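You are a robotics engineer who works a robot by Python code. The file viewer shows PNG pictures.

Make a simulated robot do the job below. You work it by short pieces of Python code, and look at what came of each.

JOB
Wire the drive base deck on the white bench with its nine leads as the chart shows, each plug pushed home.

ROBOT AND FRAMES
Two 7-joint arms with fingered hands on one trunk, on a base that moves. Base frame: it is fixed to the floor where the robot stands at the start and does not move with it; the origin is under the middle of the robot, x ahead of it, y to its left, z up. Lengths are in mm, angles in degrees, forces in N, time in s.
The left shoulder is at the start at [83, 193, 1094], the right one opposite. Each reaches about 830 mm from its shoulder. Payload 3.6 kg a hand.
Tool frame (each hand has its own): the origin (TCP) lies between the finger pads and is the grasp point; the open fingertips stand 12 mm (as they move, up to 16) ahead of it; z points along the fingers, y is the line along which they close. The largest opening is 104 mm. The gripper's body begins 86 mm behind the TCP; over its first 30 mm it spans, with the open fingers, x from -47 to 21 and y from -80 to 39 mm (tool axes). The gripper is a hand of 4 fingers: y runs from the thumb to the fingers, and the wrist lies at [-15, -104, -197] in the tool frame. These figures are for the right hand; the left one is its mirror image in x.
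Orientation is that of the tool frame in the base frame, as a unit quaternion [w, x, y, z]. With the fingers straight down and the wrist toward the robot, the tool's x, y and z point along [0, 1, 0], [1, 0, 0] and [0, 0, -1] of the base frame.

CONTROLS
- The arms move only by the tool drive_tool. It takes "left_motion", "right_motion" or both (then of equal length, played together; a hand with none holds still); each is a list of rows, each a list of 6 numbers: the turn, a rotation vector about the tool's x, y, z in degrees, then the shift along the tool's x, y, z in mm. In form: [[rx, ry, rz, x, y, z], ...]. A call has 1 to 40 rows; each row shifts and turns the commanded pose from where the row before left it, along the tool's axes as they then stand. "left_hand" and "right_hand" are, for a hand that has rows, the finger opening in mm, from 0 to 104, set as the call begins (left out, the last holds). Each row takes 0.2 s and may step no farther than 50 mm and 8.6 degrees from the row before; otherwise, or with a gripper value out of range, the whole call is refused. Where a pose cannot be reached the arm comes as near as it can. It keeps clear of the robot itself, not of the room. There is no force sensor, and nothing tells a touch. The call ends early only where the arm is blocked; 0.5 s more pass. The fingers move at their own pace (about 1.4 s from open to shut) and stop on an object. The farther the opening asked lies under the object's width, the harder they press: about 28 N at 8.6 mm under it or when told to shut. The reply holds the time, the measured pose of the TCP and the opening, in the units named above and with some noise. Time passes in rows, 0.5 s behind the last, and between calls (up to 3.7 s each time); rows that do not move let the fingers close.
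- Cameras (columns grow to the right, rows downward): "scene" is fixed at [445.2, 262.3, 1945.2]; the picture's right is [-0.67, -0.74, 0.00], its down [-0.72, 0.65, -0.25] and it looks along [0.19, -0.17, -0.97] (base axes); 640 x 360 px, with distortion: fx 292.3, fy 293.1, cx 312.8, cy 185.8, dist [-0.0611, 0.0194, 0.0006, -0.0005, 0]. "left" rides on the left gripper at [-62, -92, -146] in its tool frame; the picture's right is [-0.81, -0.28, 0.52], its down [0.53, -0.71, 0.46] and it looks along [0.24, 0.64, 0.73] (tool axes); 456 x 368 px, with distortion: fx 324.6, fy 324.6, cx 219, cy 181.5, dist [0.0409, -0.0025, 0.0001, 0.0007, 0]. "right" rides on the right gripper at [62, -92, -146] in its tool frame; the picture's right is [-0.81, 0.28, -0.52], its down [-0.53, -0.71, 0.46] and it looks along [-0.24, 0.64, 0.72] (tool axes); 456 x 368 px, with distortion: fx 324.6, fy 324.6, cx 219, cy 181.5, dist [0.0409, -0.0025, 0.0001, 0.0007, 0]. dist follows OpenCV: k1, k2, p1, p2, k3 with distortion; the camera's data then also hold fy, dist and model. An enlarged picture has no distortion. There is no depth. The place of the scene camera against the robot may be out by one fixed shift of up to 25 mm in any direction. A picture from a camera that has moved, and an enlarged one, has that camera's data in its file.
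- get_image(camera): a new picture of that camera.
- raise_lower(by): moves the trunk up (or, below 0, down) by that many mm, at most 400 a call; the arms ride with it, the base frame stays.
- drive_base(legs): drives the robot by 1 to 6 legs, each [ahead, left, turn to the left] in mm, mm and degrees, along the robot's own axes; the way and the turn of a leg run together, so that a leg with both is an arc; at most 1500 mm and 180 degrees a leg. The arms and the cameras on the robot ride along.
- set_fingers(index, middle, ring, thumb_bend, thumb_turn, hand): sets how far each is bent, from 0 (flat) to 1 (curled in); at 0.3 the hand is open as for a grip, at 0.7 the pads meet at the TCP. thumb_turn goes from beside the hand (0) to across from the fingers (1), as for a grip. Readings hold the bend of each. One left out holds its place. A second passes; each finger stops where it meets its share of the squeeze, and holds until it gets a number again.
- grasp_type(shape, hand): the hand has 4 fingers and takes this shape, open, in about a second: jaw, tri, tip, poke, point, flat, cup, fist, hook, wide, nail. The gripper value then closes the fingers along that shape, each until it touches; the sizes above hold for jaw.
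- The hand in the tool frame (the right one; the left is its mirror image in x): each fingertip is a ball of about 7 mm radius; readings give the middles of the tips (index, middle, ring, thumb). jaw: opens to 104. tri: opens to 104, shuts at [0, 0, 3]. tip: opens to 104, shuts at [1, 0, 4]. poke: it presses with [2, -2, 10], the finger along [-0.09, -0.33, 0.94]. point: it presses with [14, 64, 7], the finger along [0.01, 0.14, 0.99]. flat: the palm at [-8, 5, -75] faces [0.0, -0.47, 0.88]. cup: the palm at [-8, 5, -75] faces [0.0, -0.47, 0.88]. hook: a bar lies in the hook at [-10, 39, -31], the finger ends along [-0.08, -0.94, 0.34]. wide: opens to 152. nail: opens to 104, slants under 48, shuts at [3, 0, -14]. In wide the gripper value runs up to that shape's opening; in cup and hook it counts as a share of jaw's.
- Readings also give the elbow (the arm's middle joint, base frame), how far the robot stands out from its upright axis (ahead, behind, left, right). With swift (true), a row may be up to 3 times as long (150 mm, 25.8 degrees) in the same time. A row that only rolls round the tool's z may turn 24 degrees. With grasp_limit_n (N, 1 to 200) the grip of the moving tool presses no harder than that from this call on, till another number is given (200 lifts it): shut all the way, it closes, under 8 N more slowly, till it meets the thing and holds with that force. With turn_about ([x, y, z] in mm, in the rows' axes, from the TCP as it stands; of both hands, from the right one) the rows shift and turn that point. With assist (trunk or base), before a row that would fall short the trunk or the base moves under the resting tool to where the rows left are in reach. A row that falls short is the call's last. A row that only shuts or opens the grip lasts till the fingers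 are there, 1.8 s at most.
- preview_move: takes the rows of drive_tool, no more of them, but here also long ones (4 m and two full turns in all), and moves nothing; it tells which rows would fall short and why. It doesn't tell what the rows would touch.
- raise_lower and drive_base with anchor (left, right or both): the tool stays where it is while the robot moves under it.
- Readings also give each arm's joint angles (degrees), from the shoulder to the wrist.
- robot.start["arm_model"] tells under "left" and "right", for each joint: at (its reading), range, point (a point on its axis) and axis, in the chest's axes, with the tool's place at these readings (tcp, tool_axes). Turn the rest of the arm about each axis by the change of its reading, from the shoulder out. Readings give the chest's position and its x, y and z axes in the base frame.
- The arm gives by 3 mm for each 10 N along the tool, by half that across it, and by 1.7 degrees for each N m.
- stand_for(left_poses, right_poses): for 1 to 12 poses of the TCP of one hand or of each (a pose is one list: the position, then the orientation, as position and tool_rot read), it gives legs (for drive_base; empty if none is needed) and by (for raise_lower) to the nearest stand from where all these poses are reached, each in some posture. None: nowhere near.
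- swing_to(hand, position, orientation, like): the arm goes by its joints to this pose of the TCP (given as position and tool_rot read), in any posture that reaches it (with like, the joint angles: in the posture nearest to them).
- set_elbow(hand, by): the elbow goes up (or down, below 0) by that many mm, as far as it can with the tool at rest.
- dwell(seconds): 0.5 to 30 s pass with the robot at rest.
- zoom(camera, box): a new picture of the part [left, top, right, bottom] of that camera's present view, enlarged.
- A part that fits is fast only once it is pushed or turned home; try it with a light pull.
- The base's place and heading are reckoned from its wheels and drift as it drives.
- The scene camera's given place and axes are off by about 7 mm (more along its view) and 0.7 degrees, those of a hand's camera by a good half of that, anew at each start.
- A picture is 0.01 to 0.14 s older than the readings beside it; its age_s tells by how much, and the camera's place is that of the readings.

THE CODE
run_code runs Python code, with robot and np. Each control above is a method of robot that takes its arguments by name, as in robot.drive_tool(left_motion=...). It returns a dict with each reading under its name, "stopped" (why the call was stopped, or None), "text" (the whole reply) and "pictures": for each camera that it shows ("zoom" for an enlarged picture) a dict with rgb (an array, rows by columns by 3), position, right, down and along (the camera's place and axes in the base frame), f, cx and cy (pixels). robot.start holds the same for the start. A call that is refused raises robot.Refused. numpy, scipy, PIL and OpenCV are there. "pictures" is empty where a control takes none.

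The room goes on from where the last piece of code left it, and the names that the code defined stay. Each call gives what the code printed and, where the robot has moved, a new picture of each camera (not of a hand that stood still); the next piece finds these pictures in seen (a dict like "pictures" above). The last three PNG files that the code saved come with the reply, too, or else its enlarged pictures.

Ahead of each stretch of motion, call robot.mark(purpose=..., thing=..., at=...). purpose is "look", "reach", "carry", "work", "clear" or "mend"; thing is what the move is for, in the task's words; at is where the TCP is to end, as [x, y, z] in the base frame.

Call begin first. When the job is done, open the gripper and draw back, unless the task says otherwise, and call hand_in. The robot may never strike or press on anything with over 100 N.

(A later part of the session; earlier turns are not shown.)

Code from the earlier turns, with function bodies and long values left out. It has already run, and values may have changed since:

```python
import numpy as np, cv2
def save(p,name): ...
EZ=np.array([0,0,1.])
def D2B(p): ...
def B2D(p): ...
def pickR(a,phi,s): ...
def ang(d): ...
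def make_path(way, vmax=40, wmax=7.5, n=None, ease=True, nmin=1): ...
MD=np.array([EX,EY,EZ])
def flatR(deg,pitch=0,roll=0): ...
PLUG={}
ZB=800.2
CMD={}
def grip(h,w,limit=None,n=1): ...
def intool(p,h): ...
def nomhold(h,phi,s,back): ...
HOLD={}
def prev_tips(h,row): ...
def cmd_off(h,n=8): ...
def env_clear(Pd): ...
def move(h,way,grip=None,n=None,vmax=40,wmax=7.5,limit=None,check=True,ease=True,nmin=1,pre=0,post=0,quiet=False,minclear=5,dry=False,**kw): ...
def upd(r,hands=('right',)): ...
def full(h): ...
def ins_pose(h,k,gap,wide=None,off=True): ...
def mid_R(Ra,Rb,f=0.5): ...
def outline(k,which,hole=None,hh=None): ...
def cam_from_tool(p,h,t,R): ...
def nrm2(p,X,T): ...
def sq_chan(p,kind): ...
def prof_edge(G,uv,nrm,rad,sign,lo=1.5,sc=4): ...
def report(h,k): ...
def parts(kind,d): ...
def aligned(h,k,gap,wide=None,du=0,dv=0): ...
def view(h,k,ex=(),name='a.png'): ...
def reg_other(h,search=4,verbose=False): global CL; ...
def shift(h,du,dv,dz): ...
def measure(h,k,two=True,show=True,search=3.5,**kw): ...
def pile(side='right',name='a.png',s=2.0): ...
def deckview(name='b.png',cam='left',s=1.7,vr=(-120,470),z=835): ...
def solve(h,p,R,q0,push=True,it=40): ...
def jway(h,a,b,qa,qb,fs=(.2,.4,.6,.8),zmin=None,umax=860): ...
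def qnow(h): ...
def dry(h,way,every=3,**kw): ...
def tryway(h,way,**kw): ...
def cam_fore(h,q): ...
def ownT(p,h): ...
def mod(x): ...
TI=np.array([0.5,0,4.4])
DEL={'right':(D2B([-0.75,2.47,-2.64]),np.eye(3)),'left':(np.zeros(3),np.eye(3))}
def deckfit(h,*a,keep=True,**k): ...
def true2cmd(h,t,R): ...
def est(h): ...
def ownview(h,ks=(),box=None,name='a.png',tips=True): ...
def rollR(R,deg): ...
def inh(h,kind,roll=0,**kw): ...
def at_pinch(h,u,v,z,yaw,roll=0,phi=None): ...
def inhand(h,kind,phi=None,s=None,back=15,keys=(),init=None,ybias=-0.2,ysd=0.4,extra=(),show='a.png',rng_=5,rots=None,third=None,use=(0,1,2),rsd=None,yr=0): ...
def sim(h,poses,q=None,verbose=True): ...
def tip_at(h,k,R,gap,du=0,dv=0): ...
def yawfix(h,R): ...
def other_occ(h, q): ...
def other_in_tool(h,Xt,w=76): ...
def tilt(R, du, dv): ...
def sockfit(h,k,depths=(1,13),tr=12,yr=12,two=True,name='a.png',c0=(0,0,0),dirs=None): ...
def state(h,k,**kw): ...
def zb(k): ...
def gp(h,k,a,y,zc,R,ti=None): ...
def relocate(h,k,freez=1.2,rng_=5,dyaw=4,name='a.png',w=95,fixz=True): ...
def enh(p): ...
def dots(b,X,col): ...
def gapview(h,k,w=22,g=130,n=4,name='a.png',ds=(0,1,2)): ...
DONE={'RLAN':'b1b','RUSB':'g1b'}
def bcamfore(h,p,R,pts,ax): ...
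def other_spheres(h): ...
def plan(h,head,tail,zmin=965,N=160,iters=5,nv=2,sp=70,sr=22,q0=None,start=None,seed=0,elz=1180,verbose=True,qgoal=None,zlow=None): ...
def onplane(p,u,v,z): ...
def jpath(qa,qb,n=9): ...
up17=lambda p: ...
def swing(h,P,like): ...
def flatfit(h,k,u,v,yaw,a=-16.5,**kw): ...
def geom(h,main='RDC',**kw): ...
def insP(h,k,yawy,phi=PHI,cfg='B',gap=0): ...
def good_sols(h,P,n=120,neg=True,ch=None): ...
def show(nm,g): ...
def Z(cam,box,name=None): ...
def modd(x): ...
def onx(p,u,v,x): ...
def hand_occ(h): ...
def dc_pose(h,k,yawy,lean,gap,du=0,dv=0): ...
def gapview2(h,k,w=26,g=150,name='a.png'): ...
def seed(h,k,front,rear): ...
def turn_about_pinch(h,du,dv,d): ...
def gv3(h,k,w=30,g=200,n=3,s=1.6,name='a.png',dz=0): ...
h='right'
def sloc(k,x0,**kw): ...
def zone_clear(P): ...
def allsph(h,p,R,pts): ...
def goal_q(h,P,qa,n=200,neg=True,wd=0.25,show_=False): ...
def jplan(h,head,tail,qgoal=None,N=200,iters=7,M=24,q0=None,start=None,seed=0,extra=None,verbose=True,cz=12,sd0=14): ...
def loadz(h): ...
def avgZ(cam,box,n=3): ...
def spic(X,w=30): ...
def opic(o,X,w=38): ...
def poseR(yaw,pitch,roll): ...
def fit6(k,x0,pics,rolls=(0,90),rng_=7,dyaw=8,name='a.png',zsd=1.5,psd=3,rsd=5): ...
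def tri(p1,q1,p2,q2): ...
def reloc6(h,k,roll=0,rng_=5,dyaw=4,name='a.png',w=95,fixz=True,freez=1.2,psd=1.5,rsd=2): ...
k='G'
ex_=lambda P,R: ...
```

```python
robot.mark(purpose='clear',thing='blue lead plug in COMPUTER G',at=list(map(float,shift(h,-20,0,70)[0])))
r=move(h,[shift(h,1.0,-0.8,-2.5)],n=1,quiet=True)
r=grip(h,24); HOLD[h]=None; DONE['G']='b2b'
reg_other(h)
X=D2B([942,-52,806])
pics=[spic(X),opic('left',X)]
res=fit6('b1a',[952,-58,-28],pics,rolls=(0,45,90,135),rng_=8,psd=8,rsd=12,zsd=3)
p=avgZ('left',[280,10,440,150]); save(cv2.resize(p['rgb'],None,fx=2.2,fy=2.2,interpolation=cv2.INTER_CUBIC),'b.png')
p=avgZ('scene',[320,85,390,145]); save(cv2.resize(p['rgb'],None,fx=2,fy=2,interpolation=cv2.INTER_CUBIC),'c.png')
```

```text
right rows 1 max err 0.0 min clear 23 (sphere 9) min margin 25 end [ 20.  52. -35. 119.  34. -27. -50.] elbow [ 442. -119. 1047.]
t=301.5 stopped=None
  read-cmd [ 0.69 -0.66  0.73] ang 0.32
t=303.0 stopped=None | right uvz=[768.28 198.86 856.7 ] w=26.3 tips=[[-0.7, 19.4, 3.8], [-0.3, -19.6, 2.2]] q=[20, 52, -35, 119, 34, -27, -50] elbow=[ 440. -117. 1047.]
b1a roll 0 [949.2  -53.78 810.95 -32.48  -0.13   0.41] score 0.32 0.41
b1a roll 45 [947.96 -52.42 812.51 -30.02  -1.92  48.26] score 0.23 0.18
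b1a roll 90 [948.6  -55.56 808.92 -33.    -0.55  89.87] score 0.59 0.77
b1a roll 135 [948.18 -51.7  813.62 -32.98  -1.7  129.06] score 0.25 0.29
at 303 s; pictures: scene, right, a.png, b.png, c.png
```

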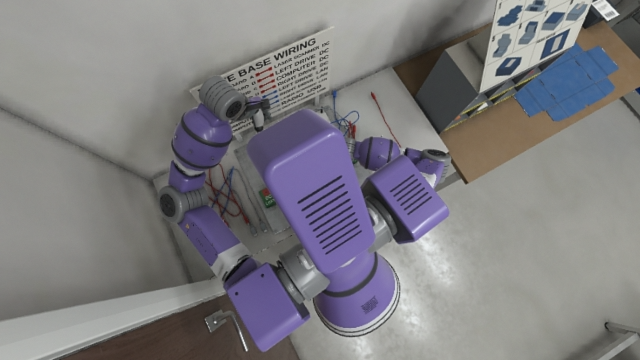

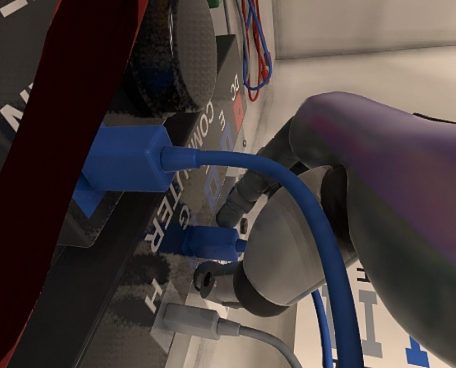

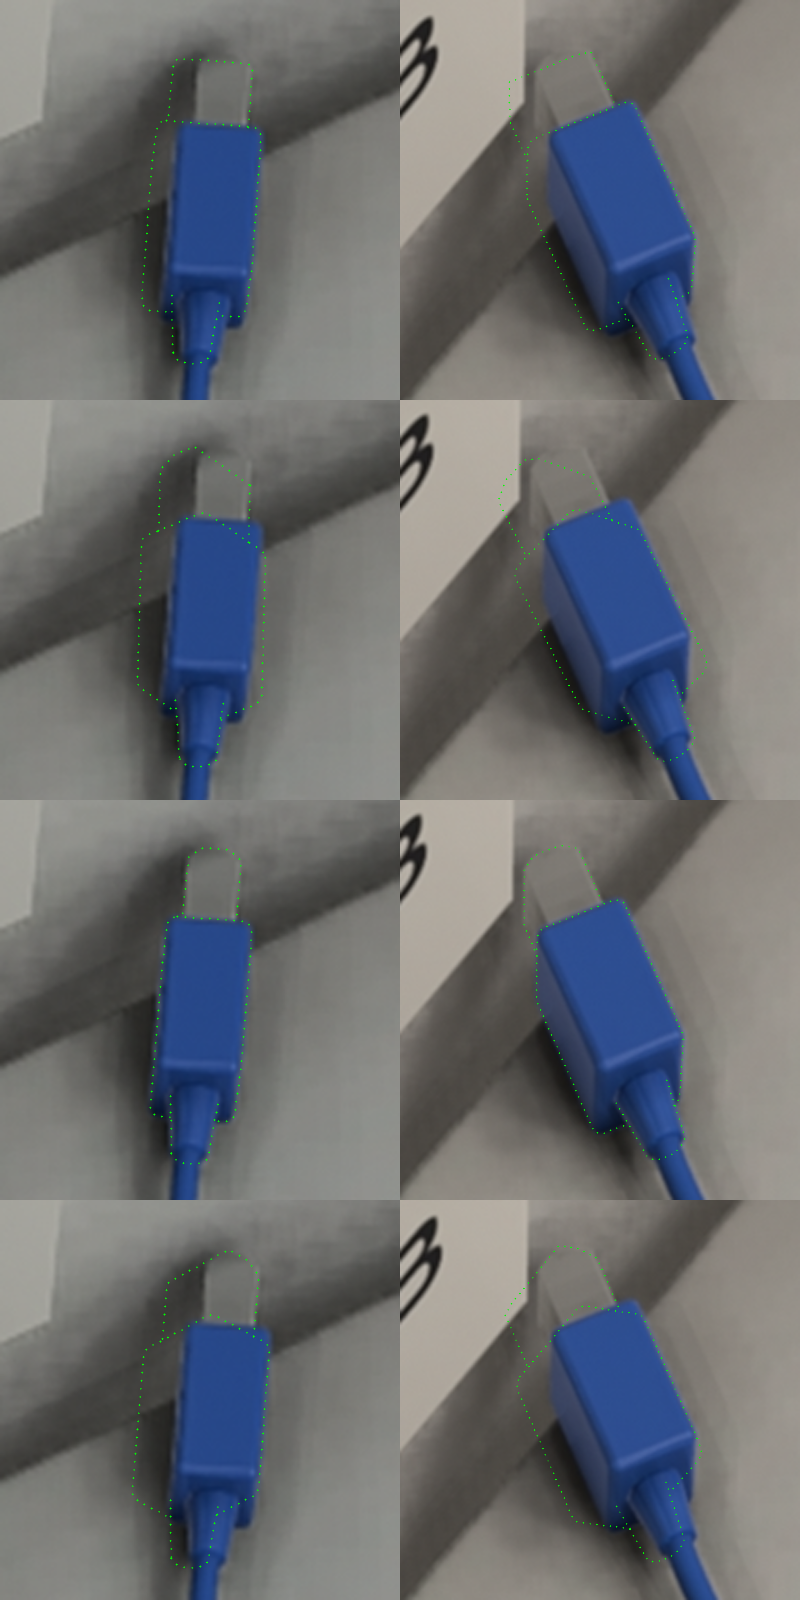

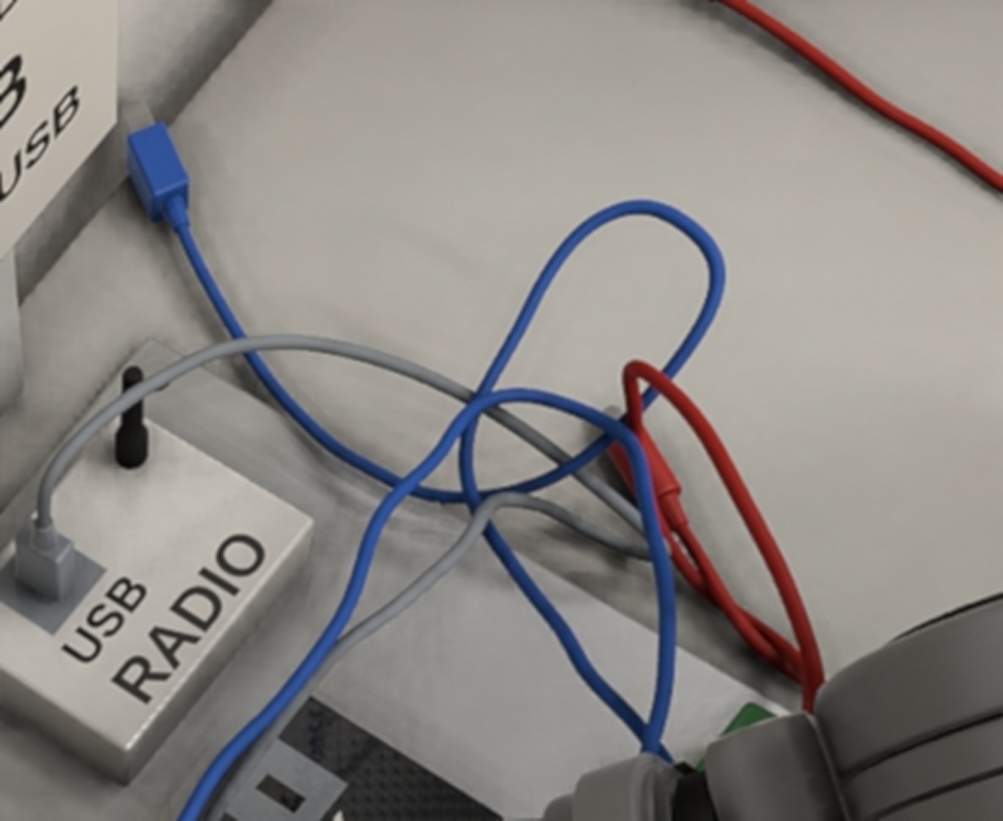

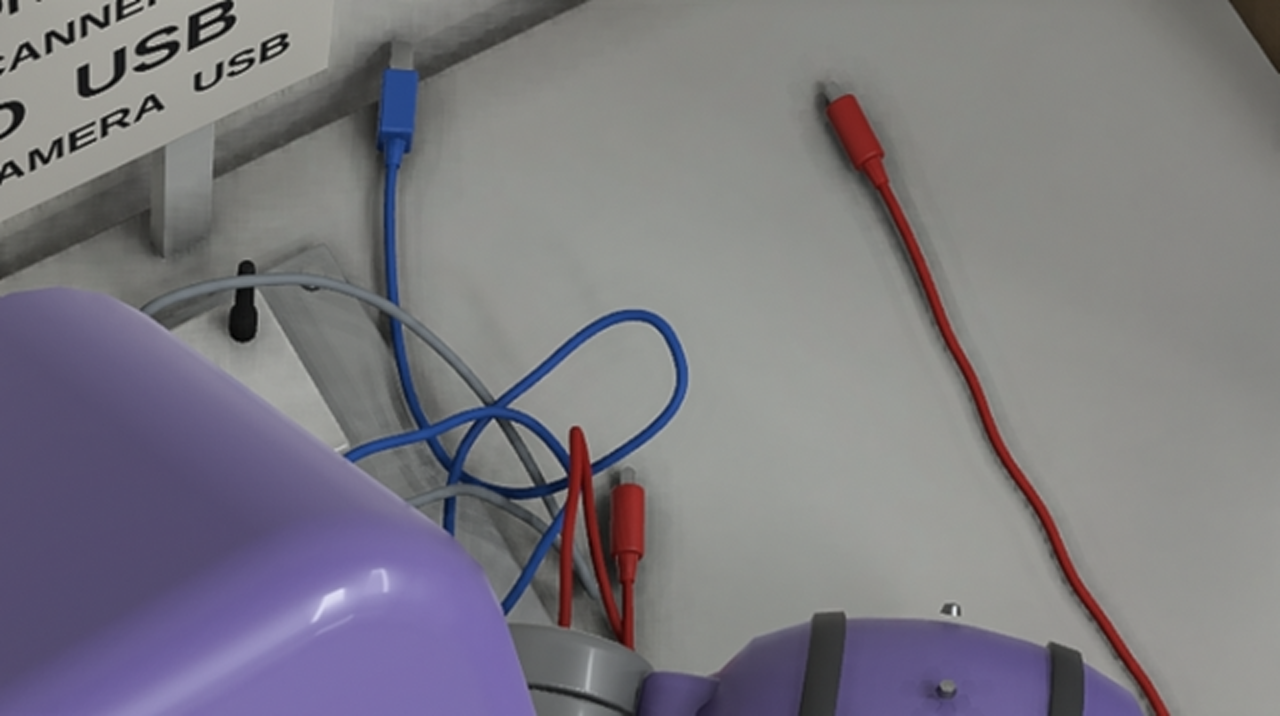

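```python
PLUG['b1a']=np.array([948.6,-55.6,808.15,-33.]); DEL[h]=(D2B([1,1,0.5]),DEL[h][1])
ZONES=[([570,-40,0],[850,120,935]),([570,100,0],[625,175,935]),([755,100,0],[810,215,935]),([660,100,0],[700,180,935]),([850,0,0],[890,120,915])]
Rp=pickR(ang(25),55,1); Pg=gp(h,'b1a',-52,0,8,Rp); print(B2D(Pg[0])); show('cord',good_sols(h,Pg))
Ph=(Pg[0]+D2B([0,-6,28]),Pg[1]); Ph2=(Pg[0]+D2B([-20,-45,110]),Pg[1])
t0,R0=CMD[h]; P1=(t0-R0[:,2]*30+EZ*14,R0)
way=jplan(h,[P1],[Ph2,Ph],iters=12,cz=8); dry(h,way,every=2)
o=sim(h,[Pg]*2,q=sim(h,make_path([CMD[h]]+way),verbose=False)[-1][0]); print(np.round(o[-1][4]@MD.T))
```

```text
[901.33 -29.52 811.02]
   cord [ 26.  38. -17.  89.  -3. -56. 111.] m55 cl29 el[ 468.  -66. 1007.]
cost 32.6 pen(marg,sing,clear,cords,other,body,cam) [0.  0.  0.  0.5 0.  0.  0. ] from [ 15.  55. -30. 128.  32. -31. -45.] to [ 28.  13.  24. 106.  -1. -71.  61.]
right rows 27 max err 0.0 min clear 36 (sphere 9) min margin 13 end [ 29.   5.  23.  94. -10. -56.  63.] elbow [469.  86. 951.]
[756. 200. 873.] [ 17.  53. -32. 124.  32. -29. -48.] 0.0 36 [ 432. -126. 1053.]
[765. 196. 929.] [ 12.  52. -22. 131.  30. -32. -38.] 0.0 93 [ 419. -126. 1051.]
[817. 179. 975.] [ 15.  47. -14. 128.  32. -33. -30.] 0.0 121 [ 428. -108. 1033.]
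[ 843.  149. 1013.] [ 15.  42.  -5. 128.  31. -34. -22.] 0.0 94 [ 423.  -90. 1016.]
[ 861.  106. 1044.] [ 14.  37.   4. 128.  31. -36. -14.] 0.0 77 [ 417.  -76. 1003.]
[ 867.   57. 1062.] [ 13.  32.  14. 127.  32. -39.  -7.] 0.0 71 [409. -60. 991.]
[ 862.    4. 1065.] [ 12.  28.  22. 127.  32. -42.   1.] 0.0 76 [400. -44. 981.]
[ 851.  -47. 1058.] [ 12.  24.  30. 126.  31. -47.   9.] 0.0 97 [395. -30. 973.]
[ 843.  -84. 1031.] [ 14.  22.  34. 123.  27. -56.  17.] 0.0 120 [403. -19. 968.]
[850. -99. 990.] [ 19.  19.  32. 118.  17. -63.  26.] 0.0 116 [428.   1. 962.]
[861. -99. 958.] [ 25.  14.  31. 113.   7. -67.  36.] 0.0 95 [451.  29. 957.]
[874. -87. 934.] [ 29.   9.  30. 109.   0. -70.  47.] 0.0 82 [473.  56. 956.]
[891. -58. 890.] [ 30.   5.  27. 102.  -6. -65.  57.] 0.0 76 [476.  80. 953.]
[901. -36. 839.] [ 29.   5.  23.  94. -10. -56.  63.] 0.0 53 [469.  86. 951.]
every row is in reach
right rows 2 max err 0.0 min clear 29 (sphere 9) min margin 28 end [ 27.   6.  20.  89. -11. -51.  67.] elbow [463.  81. 950.]
[[ 426.   96. 1101.]
 [ 445.   89. 1025.]
 [ 463.   81.  950.]
 [ 533.   63.  954.]
 [ 604.   46.  957.]
 [ 674.   28.  961.]
 [ 744.   11.  965.]
 [ 788.  -12.  922.]
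 [ 827.  -37.  890.]
 [ 857.  -62.  865.]
 [ 824.   49.  981.]]
at 303 s; pictures: scene
```

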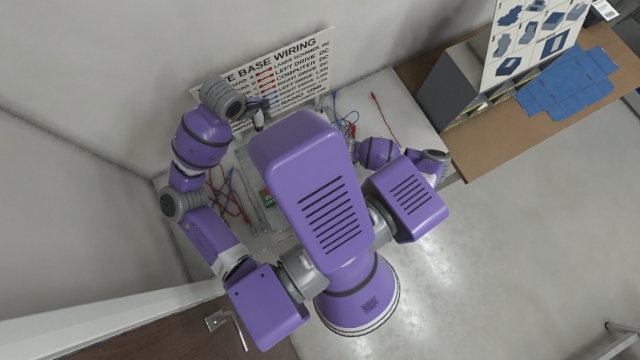

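```python
Rp=pickR(ang(22),70,1); Pg=gp(h,'b1a',-52,0,8,Rp); g_=good_sols(h,Pg); show('cord',g_)
Ph=(Pg[0]+D2B([-2,-6,28]),Pg[1]); Ph2=(Pg[0]+D2B([-20,-40,105]),Pg[1])
way=jplan(h,[P1],[Ph2,Ph],iters=12,cz=8,qgoal=np.array([26,40,-5,100,5,-75,85.])); dry(h,way,every=3)
o=sim(h,[Pg]*2,q=sim(h,make_path([CMD[h]]+way),verbose=False)[-1][0]); print(np.round(o[-1][4]@MD.T))
```

```text
cord [ 59.  53. -65.  85.  19. -69. 127.] m45 cl31 el[ 558. -103. 1100.]
cost 36.2 pen(marg,sing,clear,cords,other,body,cam) [0.  0.  0.  0.4 0.  0.  0. ] from [ 15.  55. -30. 128.  32. -31. -45.] to [ 33.  39.  -5. 101.   7. -87.  88.]
right rows 28 max err 0.0 min clear 33 (sphere 10) min margin 13 end [ 34.  32. -11.  90.  -2. -78.  92.] elbow [ 504.  -34. 1001.]
[755. 200. 873.] [ 17.  53. -32. 124.  32. -29. -48.] 0.0 36 [ 432. -125. 1053.]
[798. 172. 962.] [ 19.  56. -19. 130.  39. -36. -34.] 0.0 136 [ 444. -135. 1069.]
[ 848.  125. 1055.] [ 26.  58.  -7. 128.  49. -43. -20.] 0.0 81 [ 467. -143. 1089.]
[ 858.   75. 1150.] [ 32.  61.   6. 128.  57. -55.  -0.] 0.0 65 [ 481. -153. 1114.]
[ 850.   22. 1169.] [ 34.  64.  11. 126.  56. -69.  20.] 0.0 64 [ 482. -163. 1135.]
[ 851.  -36. 1115.] [ 30.  65.  10. 123.  45. -77.  35.] 0.0 61 [ 472. -164. 1132.]
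[ 852.  -90. 1041.] [ 25.  61.   6. 117.  30. -80.  51.] 0.0 89 [ 464. -154. 1106.]
[ 858. -105.  971.] [ 26.  52.   1. 110.  17. -83.  68.] 0.0 93 [ 469. -125. 1065.]
[880. -73. 922.] [ 32.  40.  -4. 102.   7. -87.  85.] 0.0 55 [ 494.  -75. 1024.]
[900. -35. 840.] [ 34.  32. -11.  90.  -2. -78.  92.] 0.0 33 [ 504.  -34. 1001.]
every row is in reach
right rows 2 max err 0.0 min clear 31 (sphere 10) min margin 42 end [ 35.  30. -13.  85.  -4. -73.  94.] elbow [505. -25. 996.]
[[ 447.   44. 1124.]
 [ 476.    9. 1060.]
 [ 505.  -25.  996.]
 [ 576.  -10.  995.]
 [ 646.    5.  994.]
 [ 717.   21.  994.]
 [ 788.   36.  993.]
 [ 819.    6.  943.]
 [ 848.  -25.  906.]
 [ 871.  -53.  878.]
 [ 871.   70.  986.]]
at 303 s; pictures: scene
```

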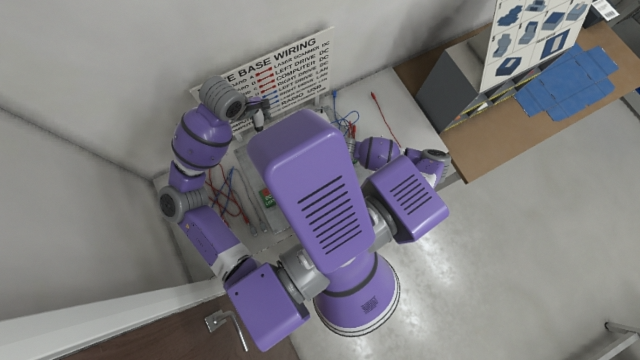

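```python
short_=lambda P,R:np.linalg.norm(np.diff(P,axis=1),axis=2).sum(1)/40*1.0
way=jplan(h,[P1],[Ph2,Ph],iters=14,cz=8,qgoal=np.array([26,40,-5,100,5,-75,85.]),extra=short_); dry(h,way,every=3)
```

```text
cost 49.5 pen(marg,sing,clear,cords,other,body,cam) [3.8 0.  0.  3.3 0.  0.  0. ] from [ 15.  55. -30. 128.  32. -31. -45.] to [ 33.  39.  -5. 101.   7. -87.  88.]
right rows 28 max err 0.0 min clear 33 (sphere 10) min margin 11 end [ 34.  28.  -7.  90.  -5. -77.  88.] elbow [502. -19. 991.]
[757. 199. 875.] [ 17.  54. -32. 124.  33. -29. -48.] 0.0 38 [ 434. -126. 1054.]
[740. 213. 912.] [ 16.  54. -26. 130.  42. -33. -35.] 0.0 83 [ 431. -130. 1059.]
[736. 209. 940.] [ 15.  53. -18. 132.  51. -41. -18.] 0.0 117 [ 432. -129. 1058.]
[749. 176. 959.] [ 16.  52. -10. 133.  50. -54.   3.] 0.0 142 [ 436. -126. 1055.]
[777. 127. 970.] [ 19.  50.  -4. 131.  43. -66.  22.] 0.0 111 [ 443. -120. 1050.]
[810.  73. 979.] [ 22.  48.  -1. 128.  34. -75.  38.] 0.0 83 [ 453. -112. 1044.]
[840.  19. 983.] [ 25.  45.   1. 123.  24. -81.  53.] 0.0 62 [ 465. -101. 1036.]
[865. -33. 973.] [ 28.  41.   1. 115.  14. -86.  67.] 0.0 61 [ 478.  -86. 1027.]
[881. -69. 923.] [ 32.  35.   0. 103.   4. -88.  81.] 0.0 56 [ 495.  -56. 1010.]
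[900. -35. 840.] [ 34.  28.  -7.  90.  -5. -77.  88.] 0.0 33 [502. -19. 991.]
every row is in reach
at 303 s; pictures: scene
```

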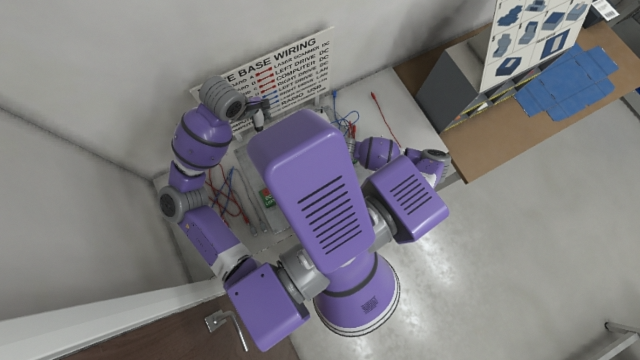

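```python
robot.mark(purpose='reach',thing='blue lead at the wall (for COMPUTER F)',at=list(map(float,Pg[0])))
r=move(h,way,grip=27)
reloc6(h,'b1a',90,rng_=6,w=130)
p=avgZ('left',[280,10,440,150]); save(cv2.resize(p['rgb'],None,fx=2.2,fy=2.2,interpolation=cv2.INTER_CUBIC),'b.png')
```

```text
right rows 28 max err 0.0 min clear 33 (sphere 10) min margin 11 end [ 34.  28.  -7.  90.  -5. -77.  88.] elbow [502. -19. 991.]
t=309.1 stopped=None | right uvz=[897.47 -31.41 840.2 ] w=28.7 tips=[[0.3, 20.5, 4.3], [0.3, -22.9, 3.0]] q=[33, 22, 0, 90, -10, -77, 82] elbow=[500.  11. 979.]
  read-cmd [-2.69  3.61  0.54] ang 0.31
b1a [951.43 -57.77 809.09 -33.02  -1.14  89.55] dz 0.93 +- 0.74 score 0.63 0.82 tips(a,left,up) [-37.29 -17.8   35.09 -73.1    6.72  36.31]
at 309 s; pictures: scene, right, a.png, b.png
```

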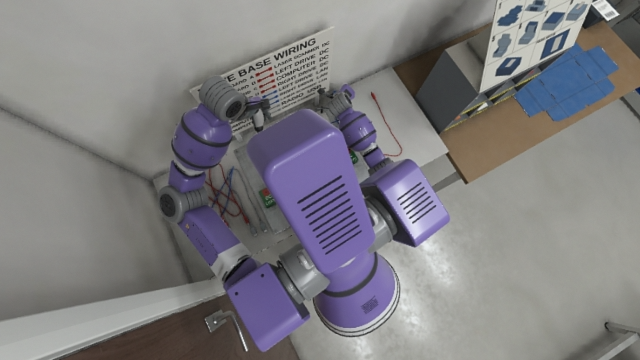

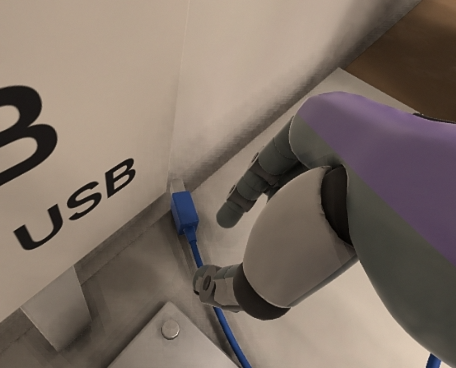

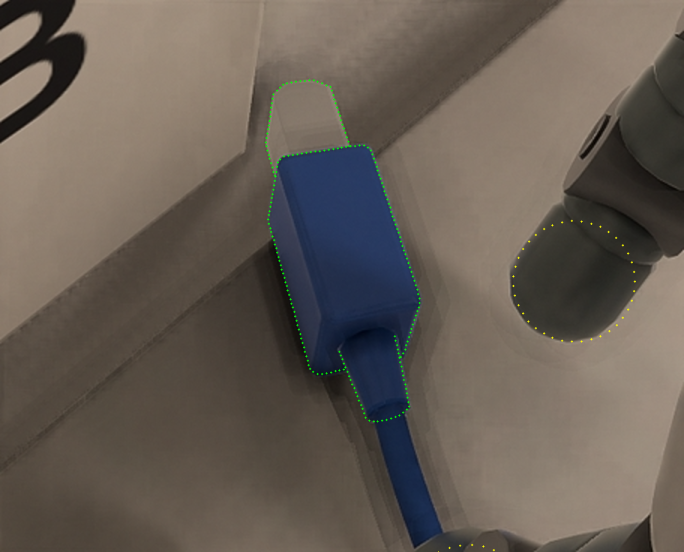

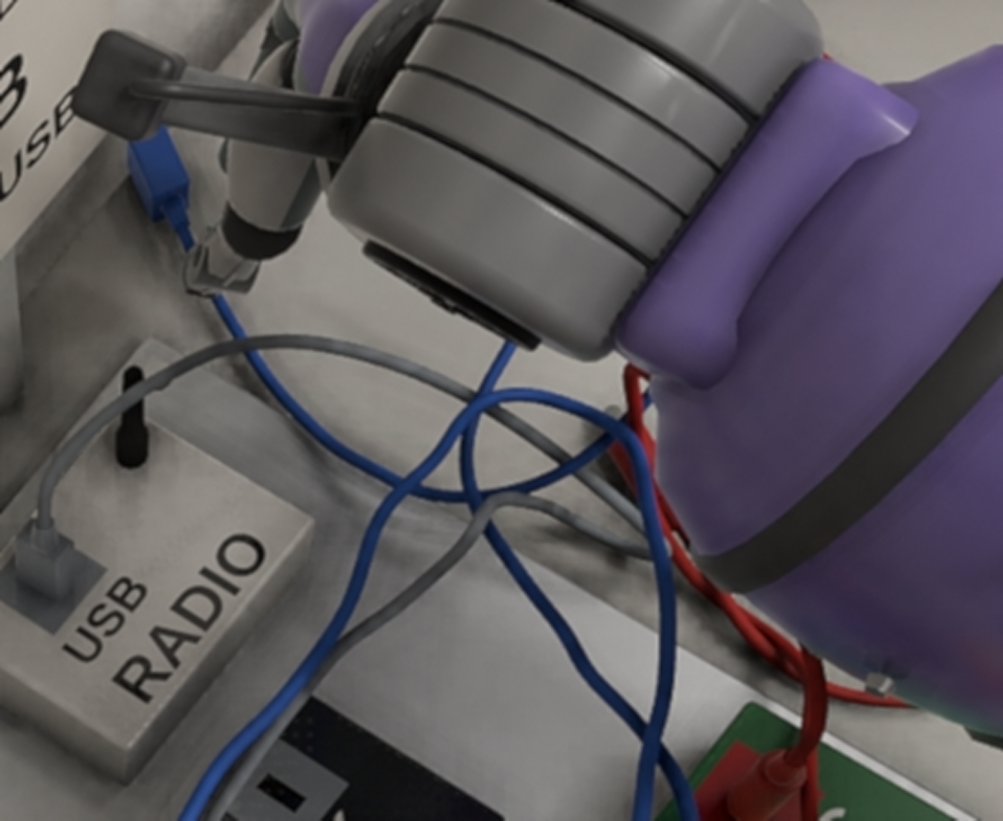

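```python
p=cam_from_tool(full(h),h,*est(h)); x=PLUG['b1a']
im=p['rgb'].astype(float); bl=im[...,2]-im[...,0]
for row,z in ((246,807.5),(255,807),(262,806.5),(312,804),(330,803.5),(350,803)):
    seg=bl[row,185:250]; w_=np.maximum(seg-15,0); c=185+(w_*np.arange(65)).sum()/w_.sum()
    X=onplane(p,c,row,z); print(row,round(c,1),X,(D2B(X)-D2B(x[:3]))@flatR(x[3]))
```

```text
246 193.6 [919.08 -36.49 807.5 ] [-38.72   0.22  -0.65]
255 196.4 [913.76 -33.22 807.  ] [-44.96   0.06  -1.15]
262 198.8 [909.61 -30.92 806.5 ] [-49.69  -0.28  -1.65]
312 219.1 [881.03 -16.73 804.  ] [-81.39  -3.95  -4.15]
330 227.3 [871.37 -12.35 803.5 ] [-91.87  -5.54  -4.65]
350 237.6 [860.68  -8.24 803.  ] [-103.08   -7.92   -5.15]
at 309 s; pictures: none, as the robot has not moved
```

```python
Pg=gp(h,'b1a',-53,-0.5,8,Rp); print(B2D(Pg[0]-CMD[h][0]))
d=Pg[0]-CMD[h][0]
r=move(h,[(Pg[0]+EZ*16,Pg[1]),Pg],n=4)
reloc6(h,'b1a',90,rng_=3,w=130)
```

```text
[  3.81   4.86 -27.07]
right rows 4 max err 0.0 min clear 29 (sphere 10) min margin 39 end [ 34.  21.  -2.  84. -10. -72.  84.] elbow [501.  12. 978.]
t=310.3 stopped=None | right uvz=[902.55 -29.49 810.7 ] w=28.7 tips=[[0.3, 20.5, 4.3], [0.3, -22.9, 3.0]] q=[34, 21, -2, 84, -11, -72, 84] elbow=[501.  17. 978.]
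  read-cmd [-1.42  0.67 -1.9 ] ang 0.31
b1a [949.41 -55.48 808.74 -33.23  -0.82  88.95] dz 0.59 +- 0.52 score 0.61 0.76 tips(a,left,up) [-33.76 -12.59   7.44 -69.66  11.8    8.66]
at 310 s; pictures: scene, right, a.png
```

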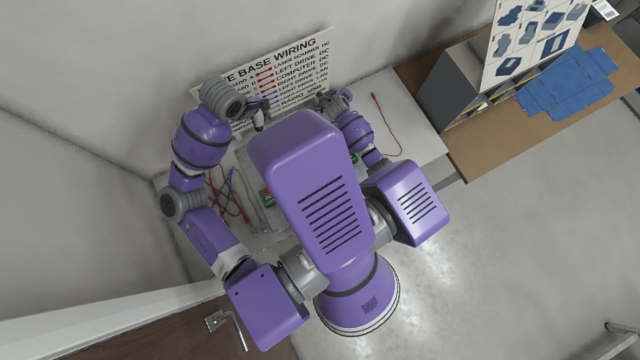

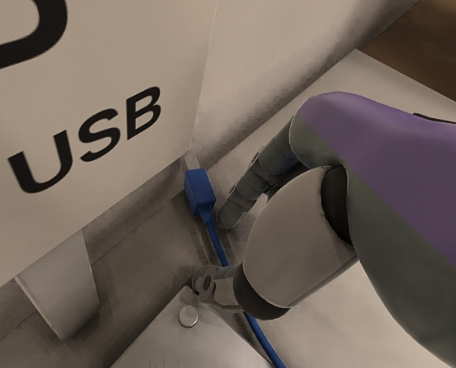

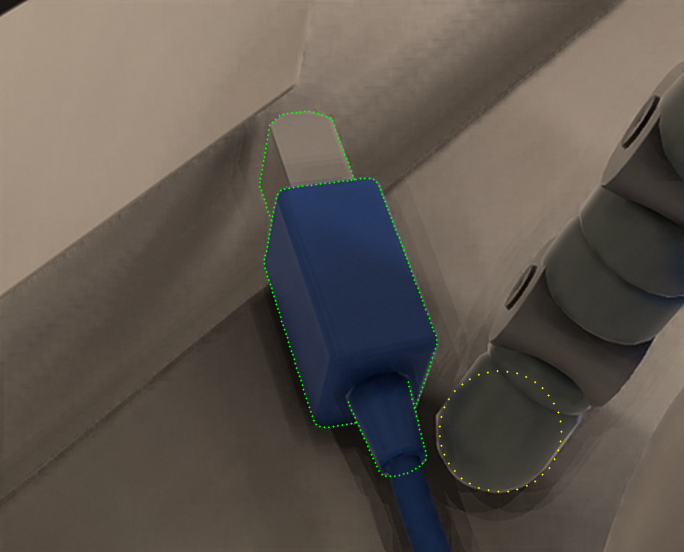

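```python
r=move(h,[shift(h,-2,0,0.3)],grip=1,limit=6,n=1,post=4)
Pe=true2cmd(h,D2B([868,-128,ZB+9])-pickR(ang(5),62,1)@TI,pickR(ang(5),62,1))
robot.mark(purpose='carry',thing='blue lead, away from the wall',at=list(map(float,Pe[0])))
r=move(h,[shift(h,-16,-18,1)],n=2)
ownview(h,box=[130,130,300,290])
```

```text
right rows 1 max err 0.0 min clear 31 (sphere 10) min margin 43 end [ 33.  21.  -2.  85. -10. -72.  84.] elbow [500.  12. 977.]
t=311.7 stopped=None | right uvz=[900.1  -30.01 812.9 ] w=0.0 tips=[[0.7, 6.4, 4.6], [0.1, -11.7, 3.9]] q=[33, 21, -1, 85, -11, -72, 84] elbow=[498.  12. 979.]
  read-cmd [-1.87  0.15  0.  ] ang 0.31
right rows 2 max err 0.0 min clear 39 (sphere 10) min margin 43 end [ 30.  23.   0.  88.  -8. -72.  83.] elbow [483.  -1. 977.]
t=312.6 stopped=None | right uvz=[886.86 -48.05 814.7 ] w=0.0 tips=[[2.2, 0.7, 2.4], [0.0, -11.2, 4.7]] q=[30, 23, 1, 88, -8, -72, 83] elbow=[484.  -0. 978.]
  read-cmd [0.89 0.11 0.8 ] ang 0.31
at 313 s; pictures: scene, right, a.png
```

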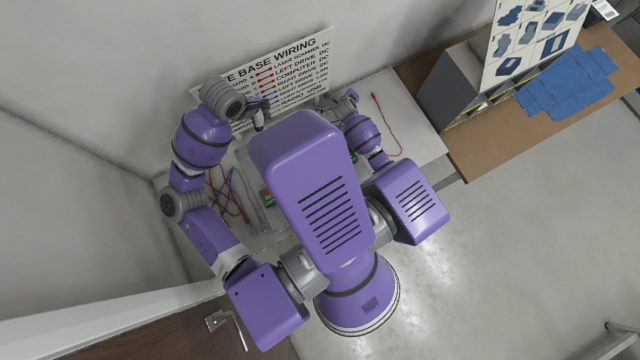

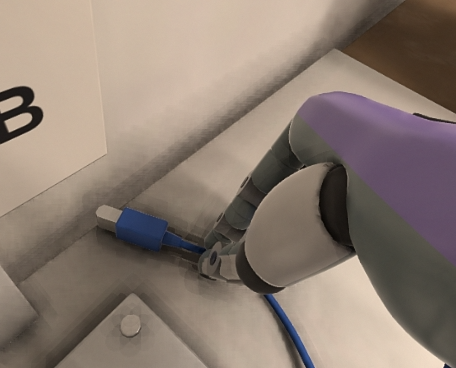

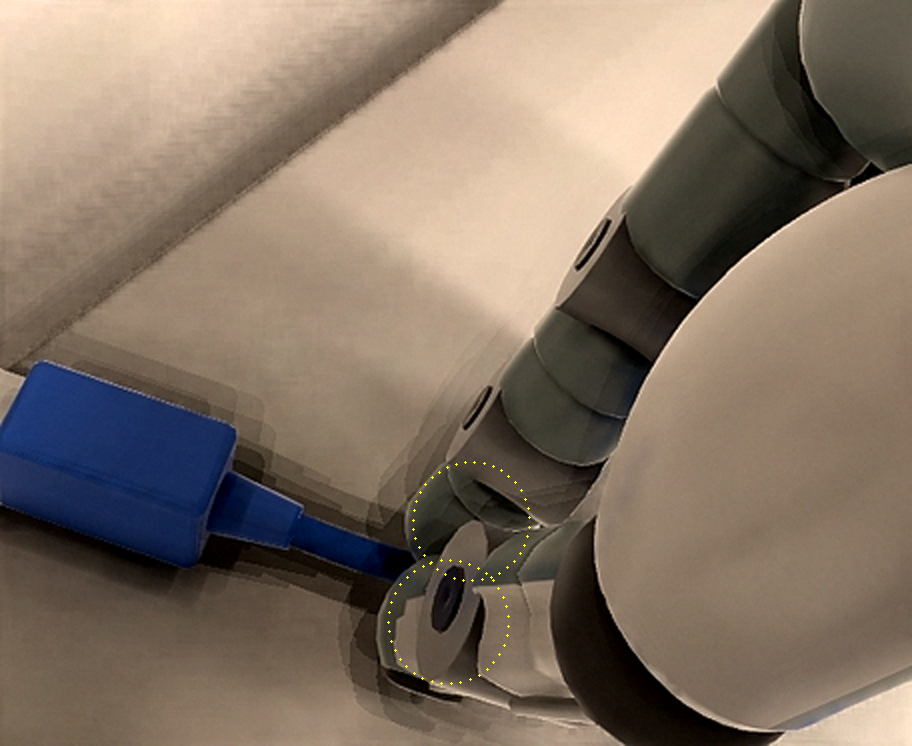

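```python
r=move(h,[Pe],n=5)
r=grip(h,22)
ownview(h,box=[90,130,300,300])
T=pile('right',name='b.png')
```

```text
right rows 5 max err 0.0 min clear 38 (sphere 9) min margin 43 end [ 25.  24.   9.  87. -13. -69.  96.] elbow [462. -10. 974.]
t=314.1 stopped=None | right uvz=[ 861.86 -129.08  815.1 ] w=0.0 tips=[[2.2, 0.7, 2.4], [0.3, -10.5, 3.8]] q=[25, 23, 10, 87, -13, -69, 96] elbow=[462.  -8. 972.]
  read-cmd [-2.64  0.14  1.23] ang 0.29
t=315.1 stopped=None | right uvz=[ 861.88 -128.76  815.  ] w=21.6 tips=[[0.6, 18.0, 4.1], [-0.4, -19.0, 2.9]] q=[25, 23, 10, 87, -13, -69, 96] elbow=[462.  -8. 972.]
at 315 s; pictures: scene, right, a.png, b.png
```

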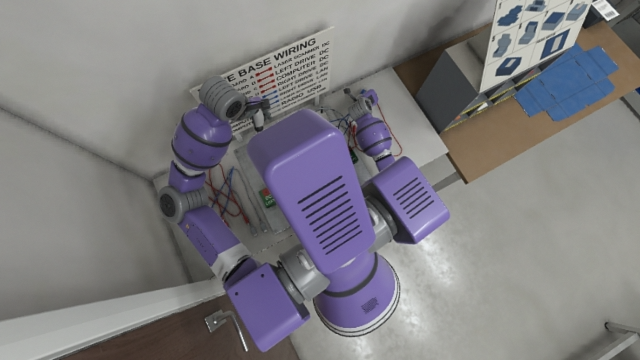

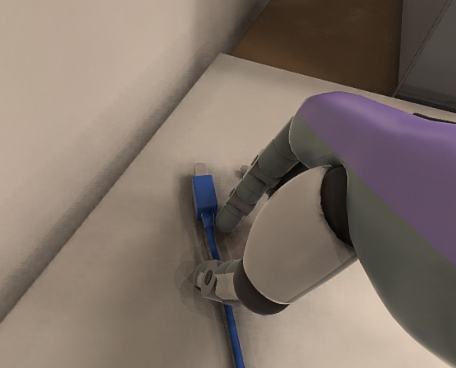

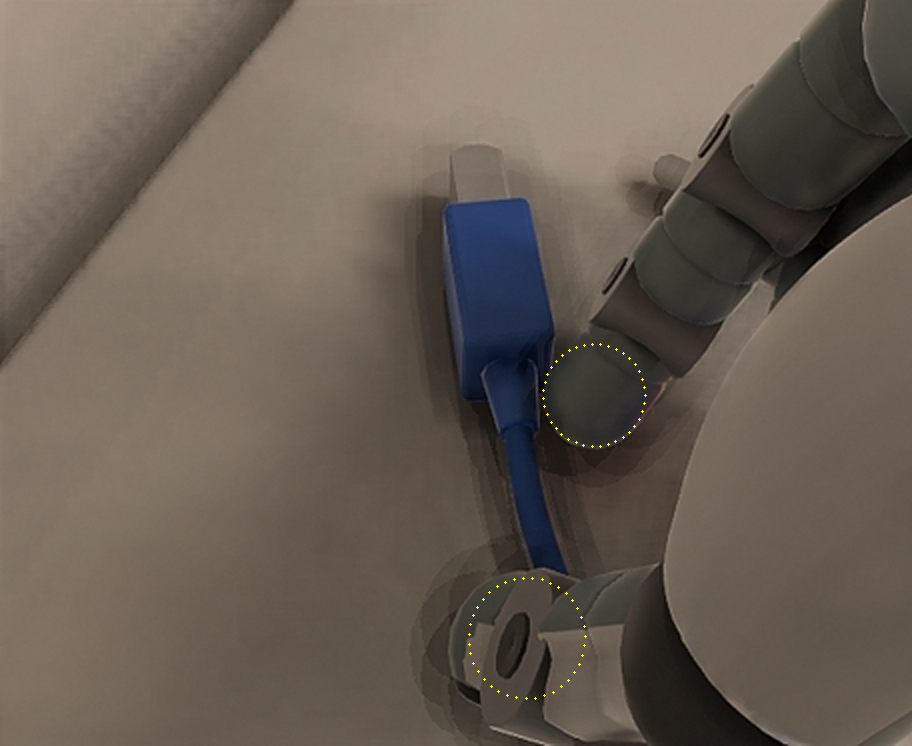

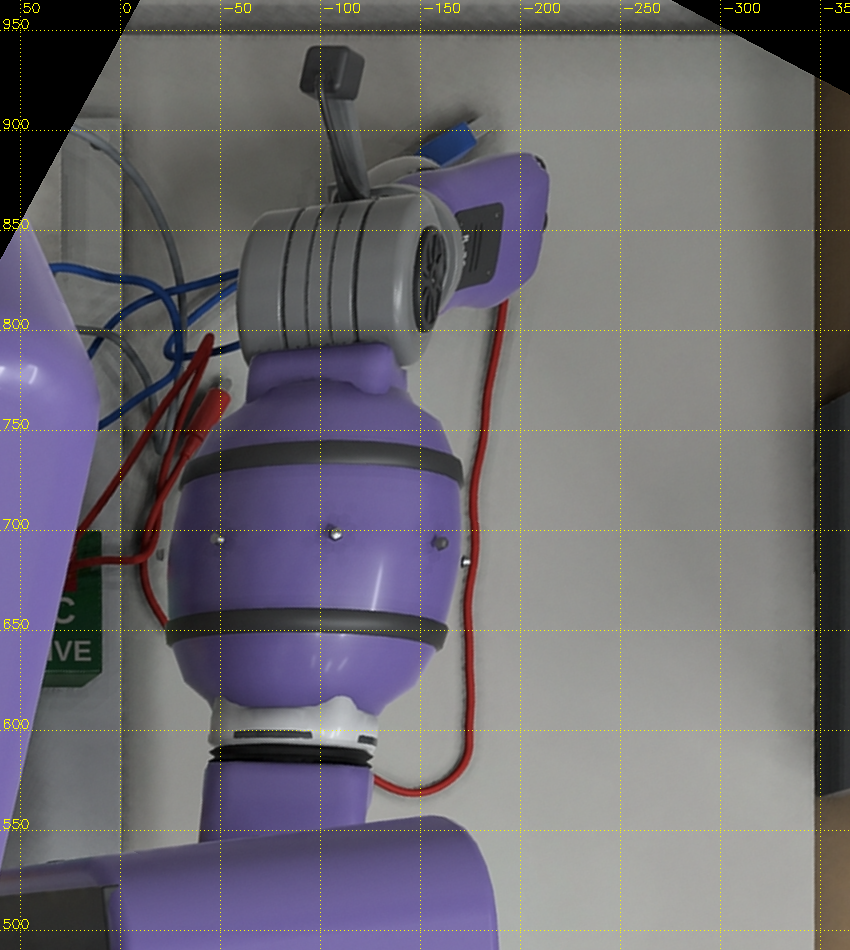

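```python
k='b1a'; p=cam_from_tool(full(h),h,*est(h)); a=onplane(p,202.5,181,808); b=onplane(p,207,212,808); print(a,b)
PLUG[k]=np.r_[a,np.degrees(np.arctan2(a[1]-b[1],a[0]-b[0]))]; reloc6(h,k,90,rng_=7,dyaw=10,w=110)
for dpsi in (12,17,22):
    Rp=pickR(ang(PLUG[k][3]+dpsi),47,1); Pg=gp(h,k,-14,0,8.6,Rp); show(str(dpsi),good_sols(h,Pg))
    o=sim(h,make_path([CMD[h],(Pg[0]+EZ*20,Pg[1]),Pg])); print(np.round(o[-1][4]@MD.T)[[2,4,6,7,10]].tolist())
```

```text
[ 895.19 -169.51  808.  ] [ 882.88 -147.39  808.  ]
b1a [ 895.08 -167.74  808.64  -59.46   -0.91   88.99] dz 0.49 +- 0.56 score 0.58 0.79 tips(a,left,up) [-31.77 -10.93   8.83 -65.78   3.72   9.42]
   12 --
right rows 9 max err 0.0 min clear 2 (sphere 10) min margin 22 end [ 53.  11.  13.  48. -53. -82. 150.] elbow [ 586.   73. 1015.]
[[586.0, 73.0, 1015.0], [725.0, 48.0, 982.0], [864.0, 22.0, 949.0], [858.0, -30.0, 910.0], [922.0, -40.0, 977.0]]
   17 [ 50.   7.  21.  55. -59. -76. 143.] m29 cl3 el[ 572.   88. 1001.]
right rows 9 max err 0.0 min clear 3 (sphere 10) min margin 27 end [ 48.  11.  12.  55. -50. -80. 145.] elbow [ 567.   68. 1001.]
[[567.0, 68.0, 1001.0], [708.0, 44.0, 975.0], [848.0, 20.0, 949.0], [847.0, -33.0, 910.0], [911.0, -38.0, 977.0]]
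   22 [ 45.  10.  15.  60. -51. -76. 140.] m32 cl9 el[552.  72. 990.]
right rows 8 max err 0.0 min clear 9 (sphere 10) min margin 31 end [ 44.  12.  11.  60. -48. -78. 141.] elbow [550.  63. 990.]
[[550.0, 63.0, 990.0], [691.0, 39.0, 970.0], [833.0, 16.0, 949.0], [837.0, -37.0, 910.0], [901.0, -36.0, 977.0]]
at 315 s; pictures: a.png
```

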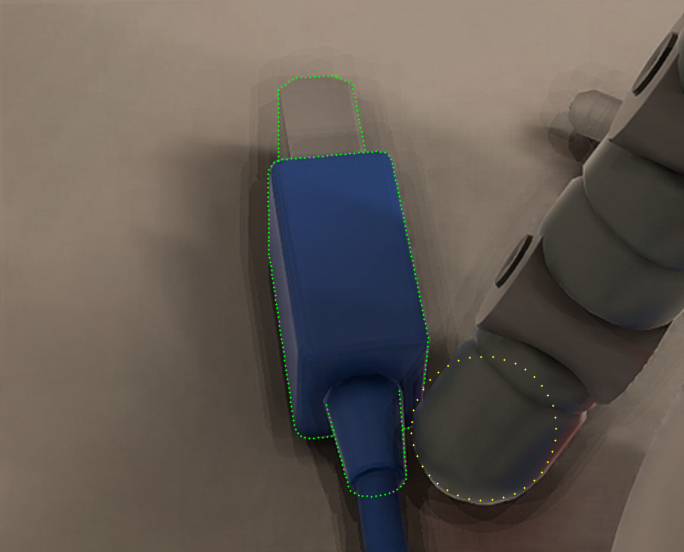

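```python
Rp=pickR(ang(PLUG[k][3]+22),47,1); Pg=gp(h,k,-14,0,8.6,Rp)
robot.mark(purpose='reach',thing='blue lead plug for COMPUTER F',at=list(map(float,Pg[0])))
r=move(h,[shift(h,-1,0,16),(Pg[0]+EZ*19,Pg[1])],grip=24)
reloc6(h,k,90,rng_=4,dyaw=4,w=110)
```

```text
right rows 8 max err 0.0 min clear 9 (sphere 10) min margin 34 end [ 44.  12.  11.  65. -47. -80. 138.] elbow [548.  61. 989.]
t=317.2 stopped=None | right uvz=[ 884.  -155.1  833.3] w=23.7 tips=[[0.3, 18.7, 4.5], [0.6, -20.1, 2.8]] q=[44, 11, 12, 65, -48, -80, 138] elbow=[548.  66. 988.]
  read-cmd [-0.29 -0.47  1.12] ang 0.32
b1a [ 893.45 -169.87  808.54  -59.47   -2.14   89.43] dz 0.39 +- 0.98 score 0.69 0.95 tips(a,left,up) [ -8.07 -14.89  27.   -23.48  20.73  28.45]
at 317 s; pictures: scene, right, a.png
```

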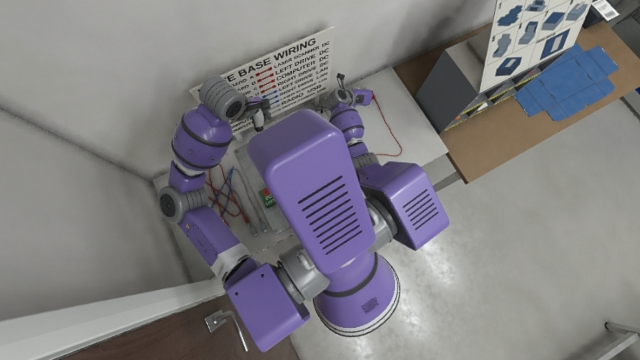

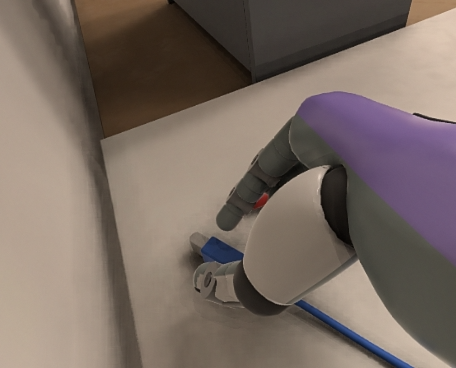

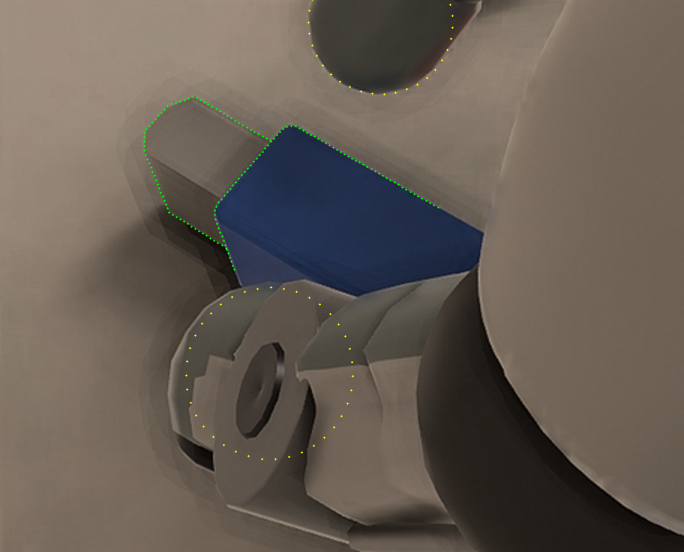

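```python
Pg=gp(h,k,-14.5,0.5,8.6,Rp)
r=move(h,[(Pg[0]+EZ*11,Pg[1]),Pg],n=3)
x=reloc6(h,k,90,rng_=3,dyaw=2,w=110)
```

```text
right rows 3 max err 0.0 min clear 12 (sphere 10) min margin 32 end [ 44.  11.  13.  61. -49. -77. 140.] elbow [549.  65. 989.]
t=318.2 stopped=None | right uvz=[ 883.72 -158.48  814.2 ] w=23.7 tips=[[0.3, 18.7, 4.5], [0.6, -20.1, 2.8]] q=[44, 12, 12, 61, -48, -77, 141] elbow=[549.  62. 986.]
  read-cmd [ 1.61 -1.75  0.63] ang 0.32
b1a [ 892.66 -167.99  808.07  -59.49   -0.94   89.36] dz -0.08 +- 0.86 score 0.75 0.93 tips(a,left,up) [ -5.35 -18.1    8.47 -20.78  17.51   9.92]
at 318 s; pictures: scene, right, a.png
```

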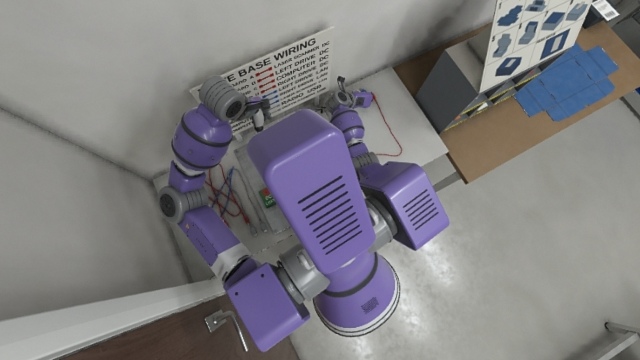

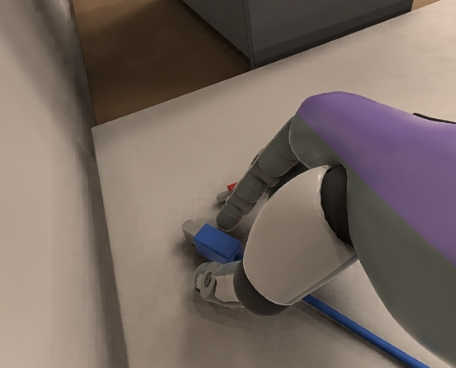

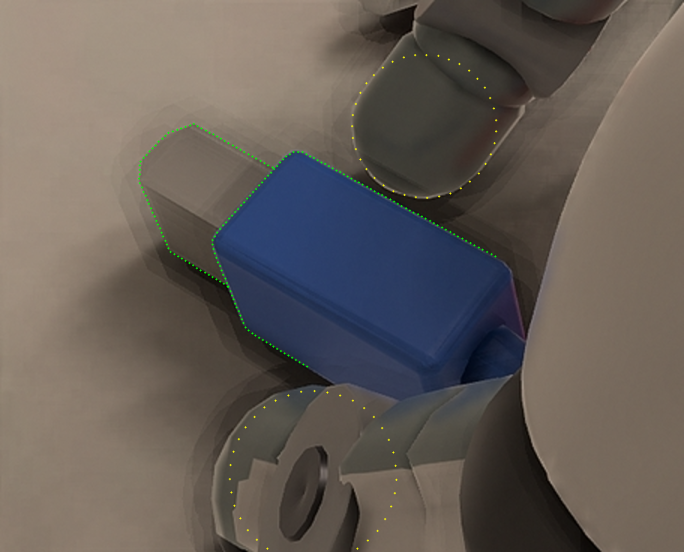

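```python
a=B2D(ang(PLUG[k][3]))
r=move(h,[shift(h,-1.6*a[0],-1.6*a[1],-0.3)],grip=3,limit=8,n=1,post=3)
r=grip(h,3,limit=200)
robot.mark(purpose='carry',thing='blue lead plug to COMPUTER F',at=list(map(float,insP(h,'F',90,47)[0])))
r=move(h,[shift(h,-12,-2,22)],n=3)
inh(h,'lan',roll=90,phi=47,back=15,rots=[(a,b,c) for a in(84,90,96) for b in(-4,0,4) for c in(-20,-15,-10,-5,0,5,10)])
```

```text
right rows 1 max err 0.0 min clear 12 (sphere 10) min margin 32 end [ 44.  11.  13.  61. -49. -77. 140.] elbow [547.  65. 988.]
t=319.5 stopped=None | right uvz=[ 882.71 -155.74  814.  ] w=10.4 tips=[[0.8, 11.3, 4.1], [-0.8, -12.8, 2.6]] q=[44, 11, 12, 61, -48, -78, 140] elbow=[546.  65. 988.]
  read-cmd [ 1.42 -0.39  0.73] ang 0.32
t=320.3 stopped=None | right uvz=[ 882.84 -155.81  814.1 ] w=8.3 tips=[[0.3, 9.8, 4.1], [0.4, -11.9, 2.3]] q=[44, 11, 12, 61, -48, -78, 140] elbow=[546.  65. 988.]
right rows 3 max err 0.0 min clear 15 (sphere 10) min margin 33 end [ 41.  11.  14.  70. -48. -81. 135.] elbow [533.  65. 980.]
t=321.3 stopped=None | right uvz=[ 869.44 -159.13  835.5 ] w=7.6 tips=[[1.4, 9.8, 3.7], [0.4, -11.9, 2.3]] q=[40, 12, 12, 71, -46, -82, 136] elbow=[532.  55. 980.]
  read-cmd [ 0.14 -1.79  0.23] ang 0.32
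inhand x [ 0.76 -0.43  2.43 87.41  3.04  2.06] inl 0.89 tip [21.19 -0.48 23.21] centre-mid [-0.46  2.46] back 15.6
  tips in plug axes [-14.39  -1.71 -11.36 -16.83  -3.16  10.22]
at 322 s; pictures: scene, right, a.png
```

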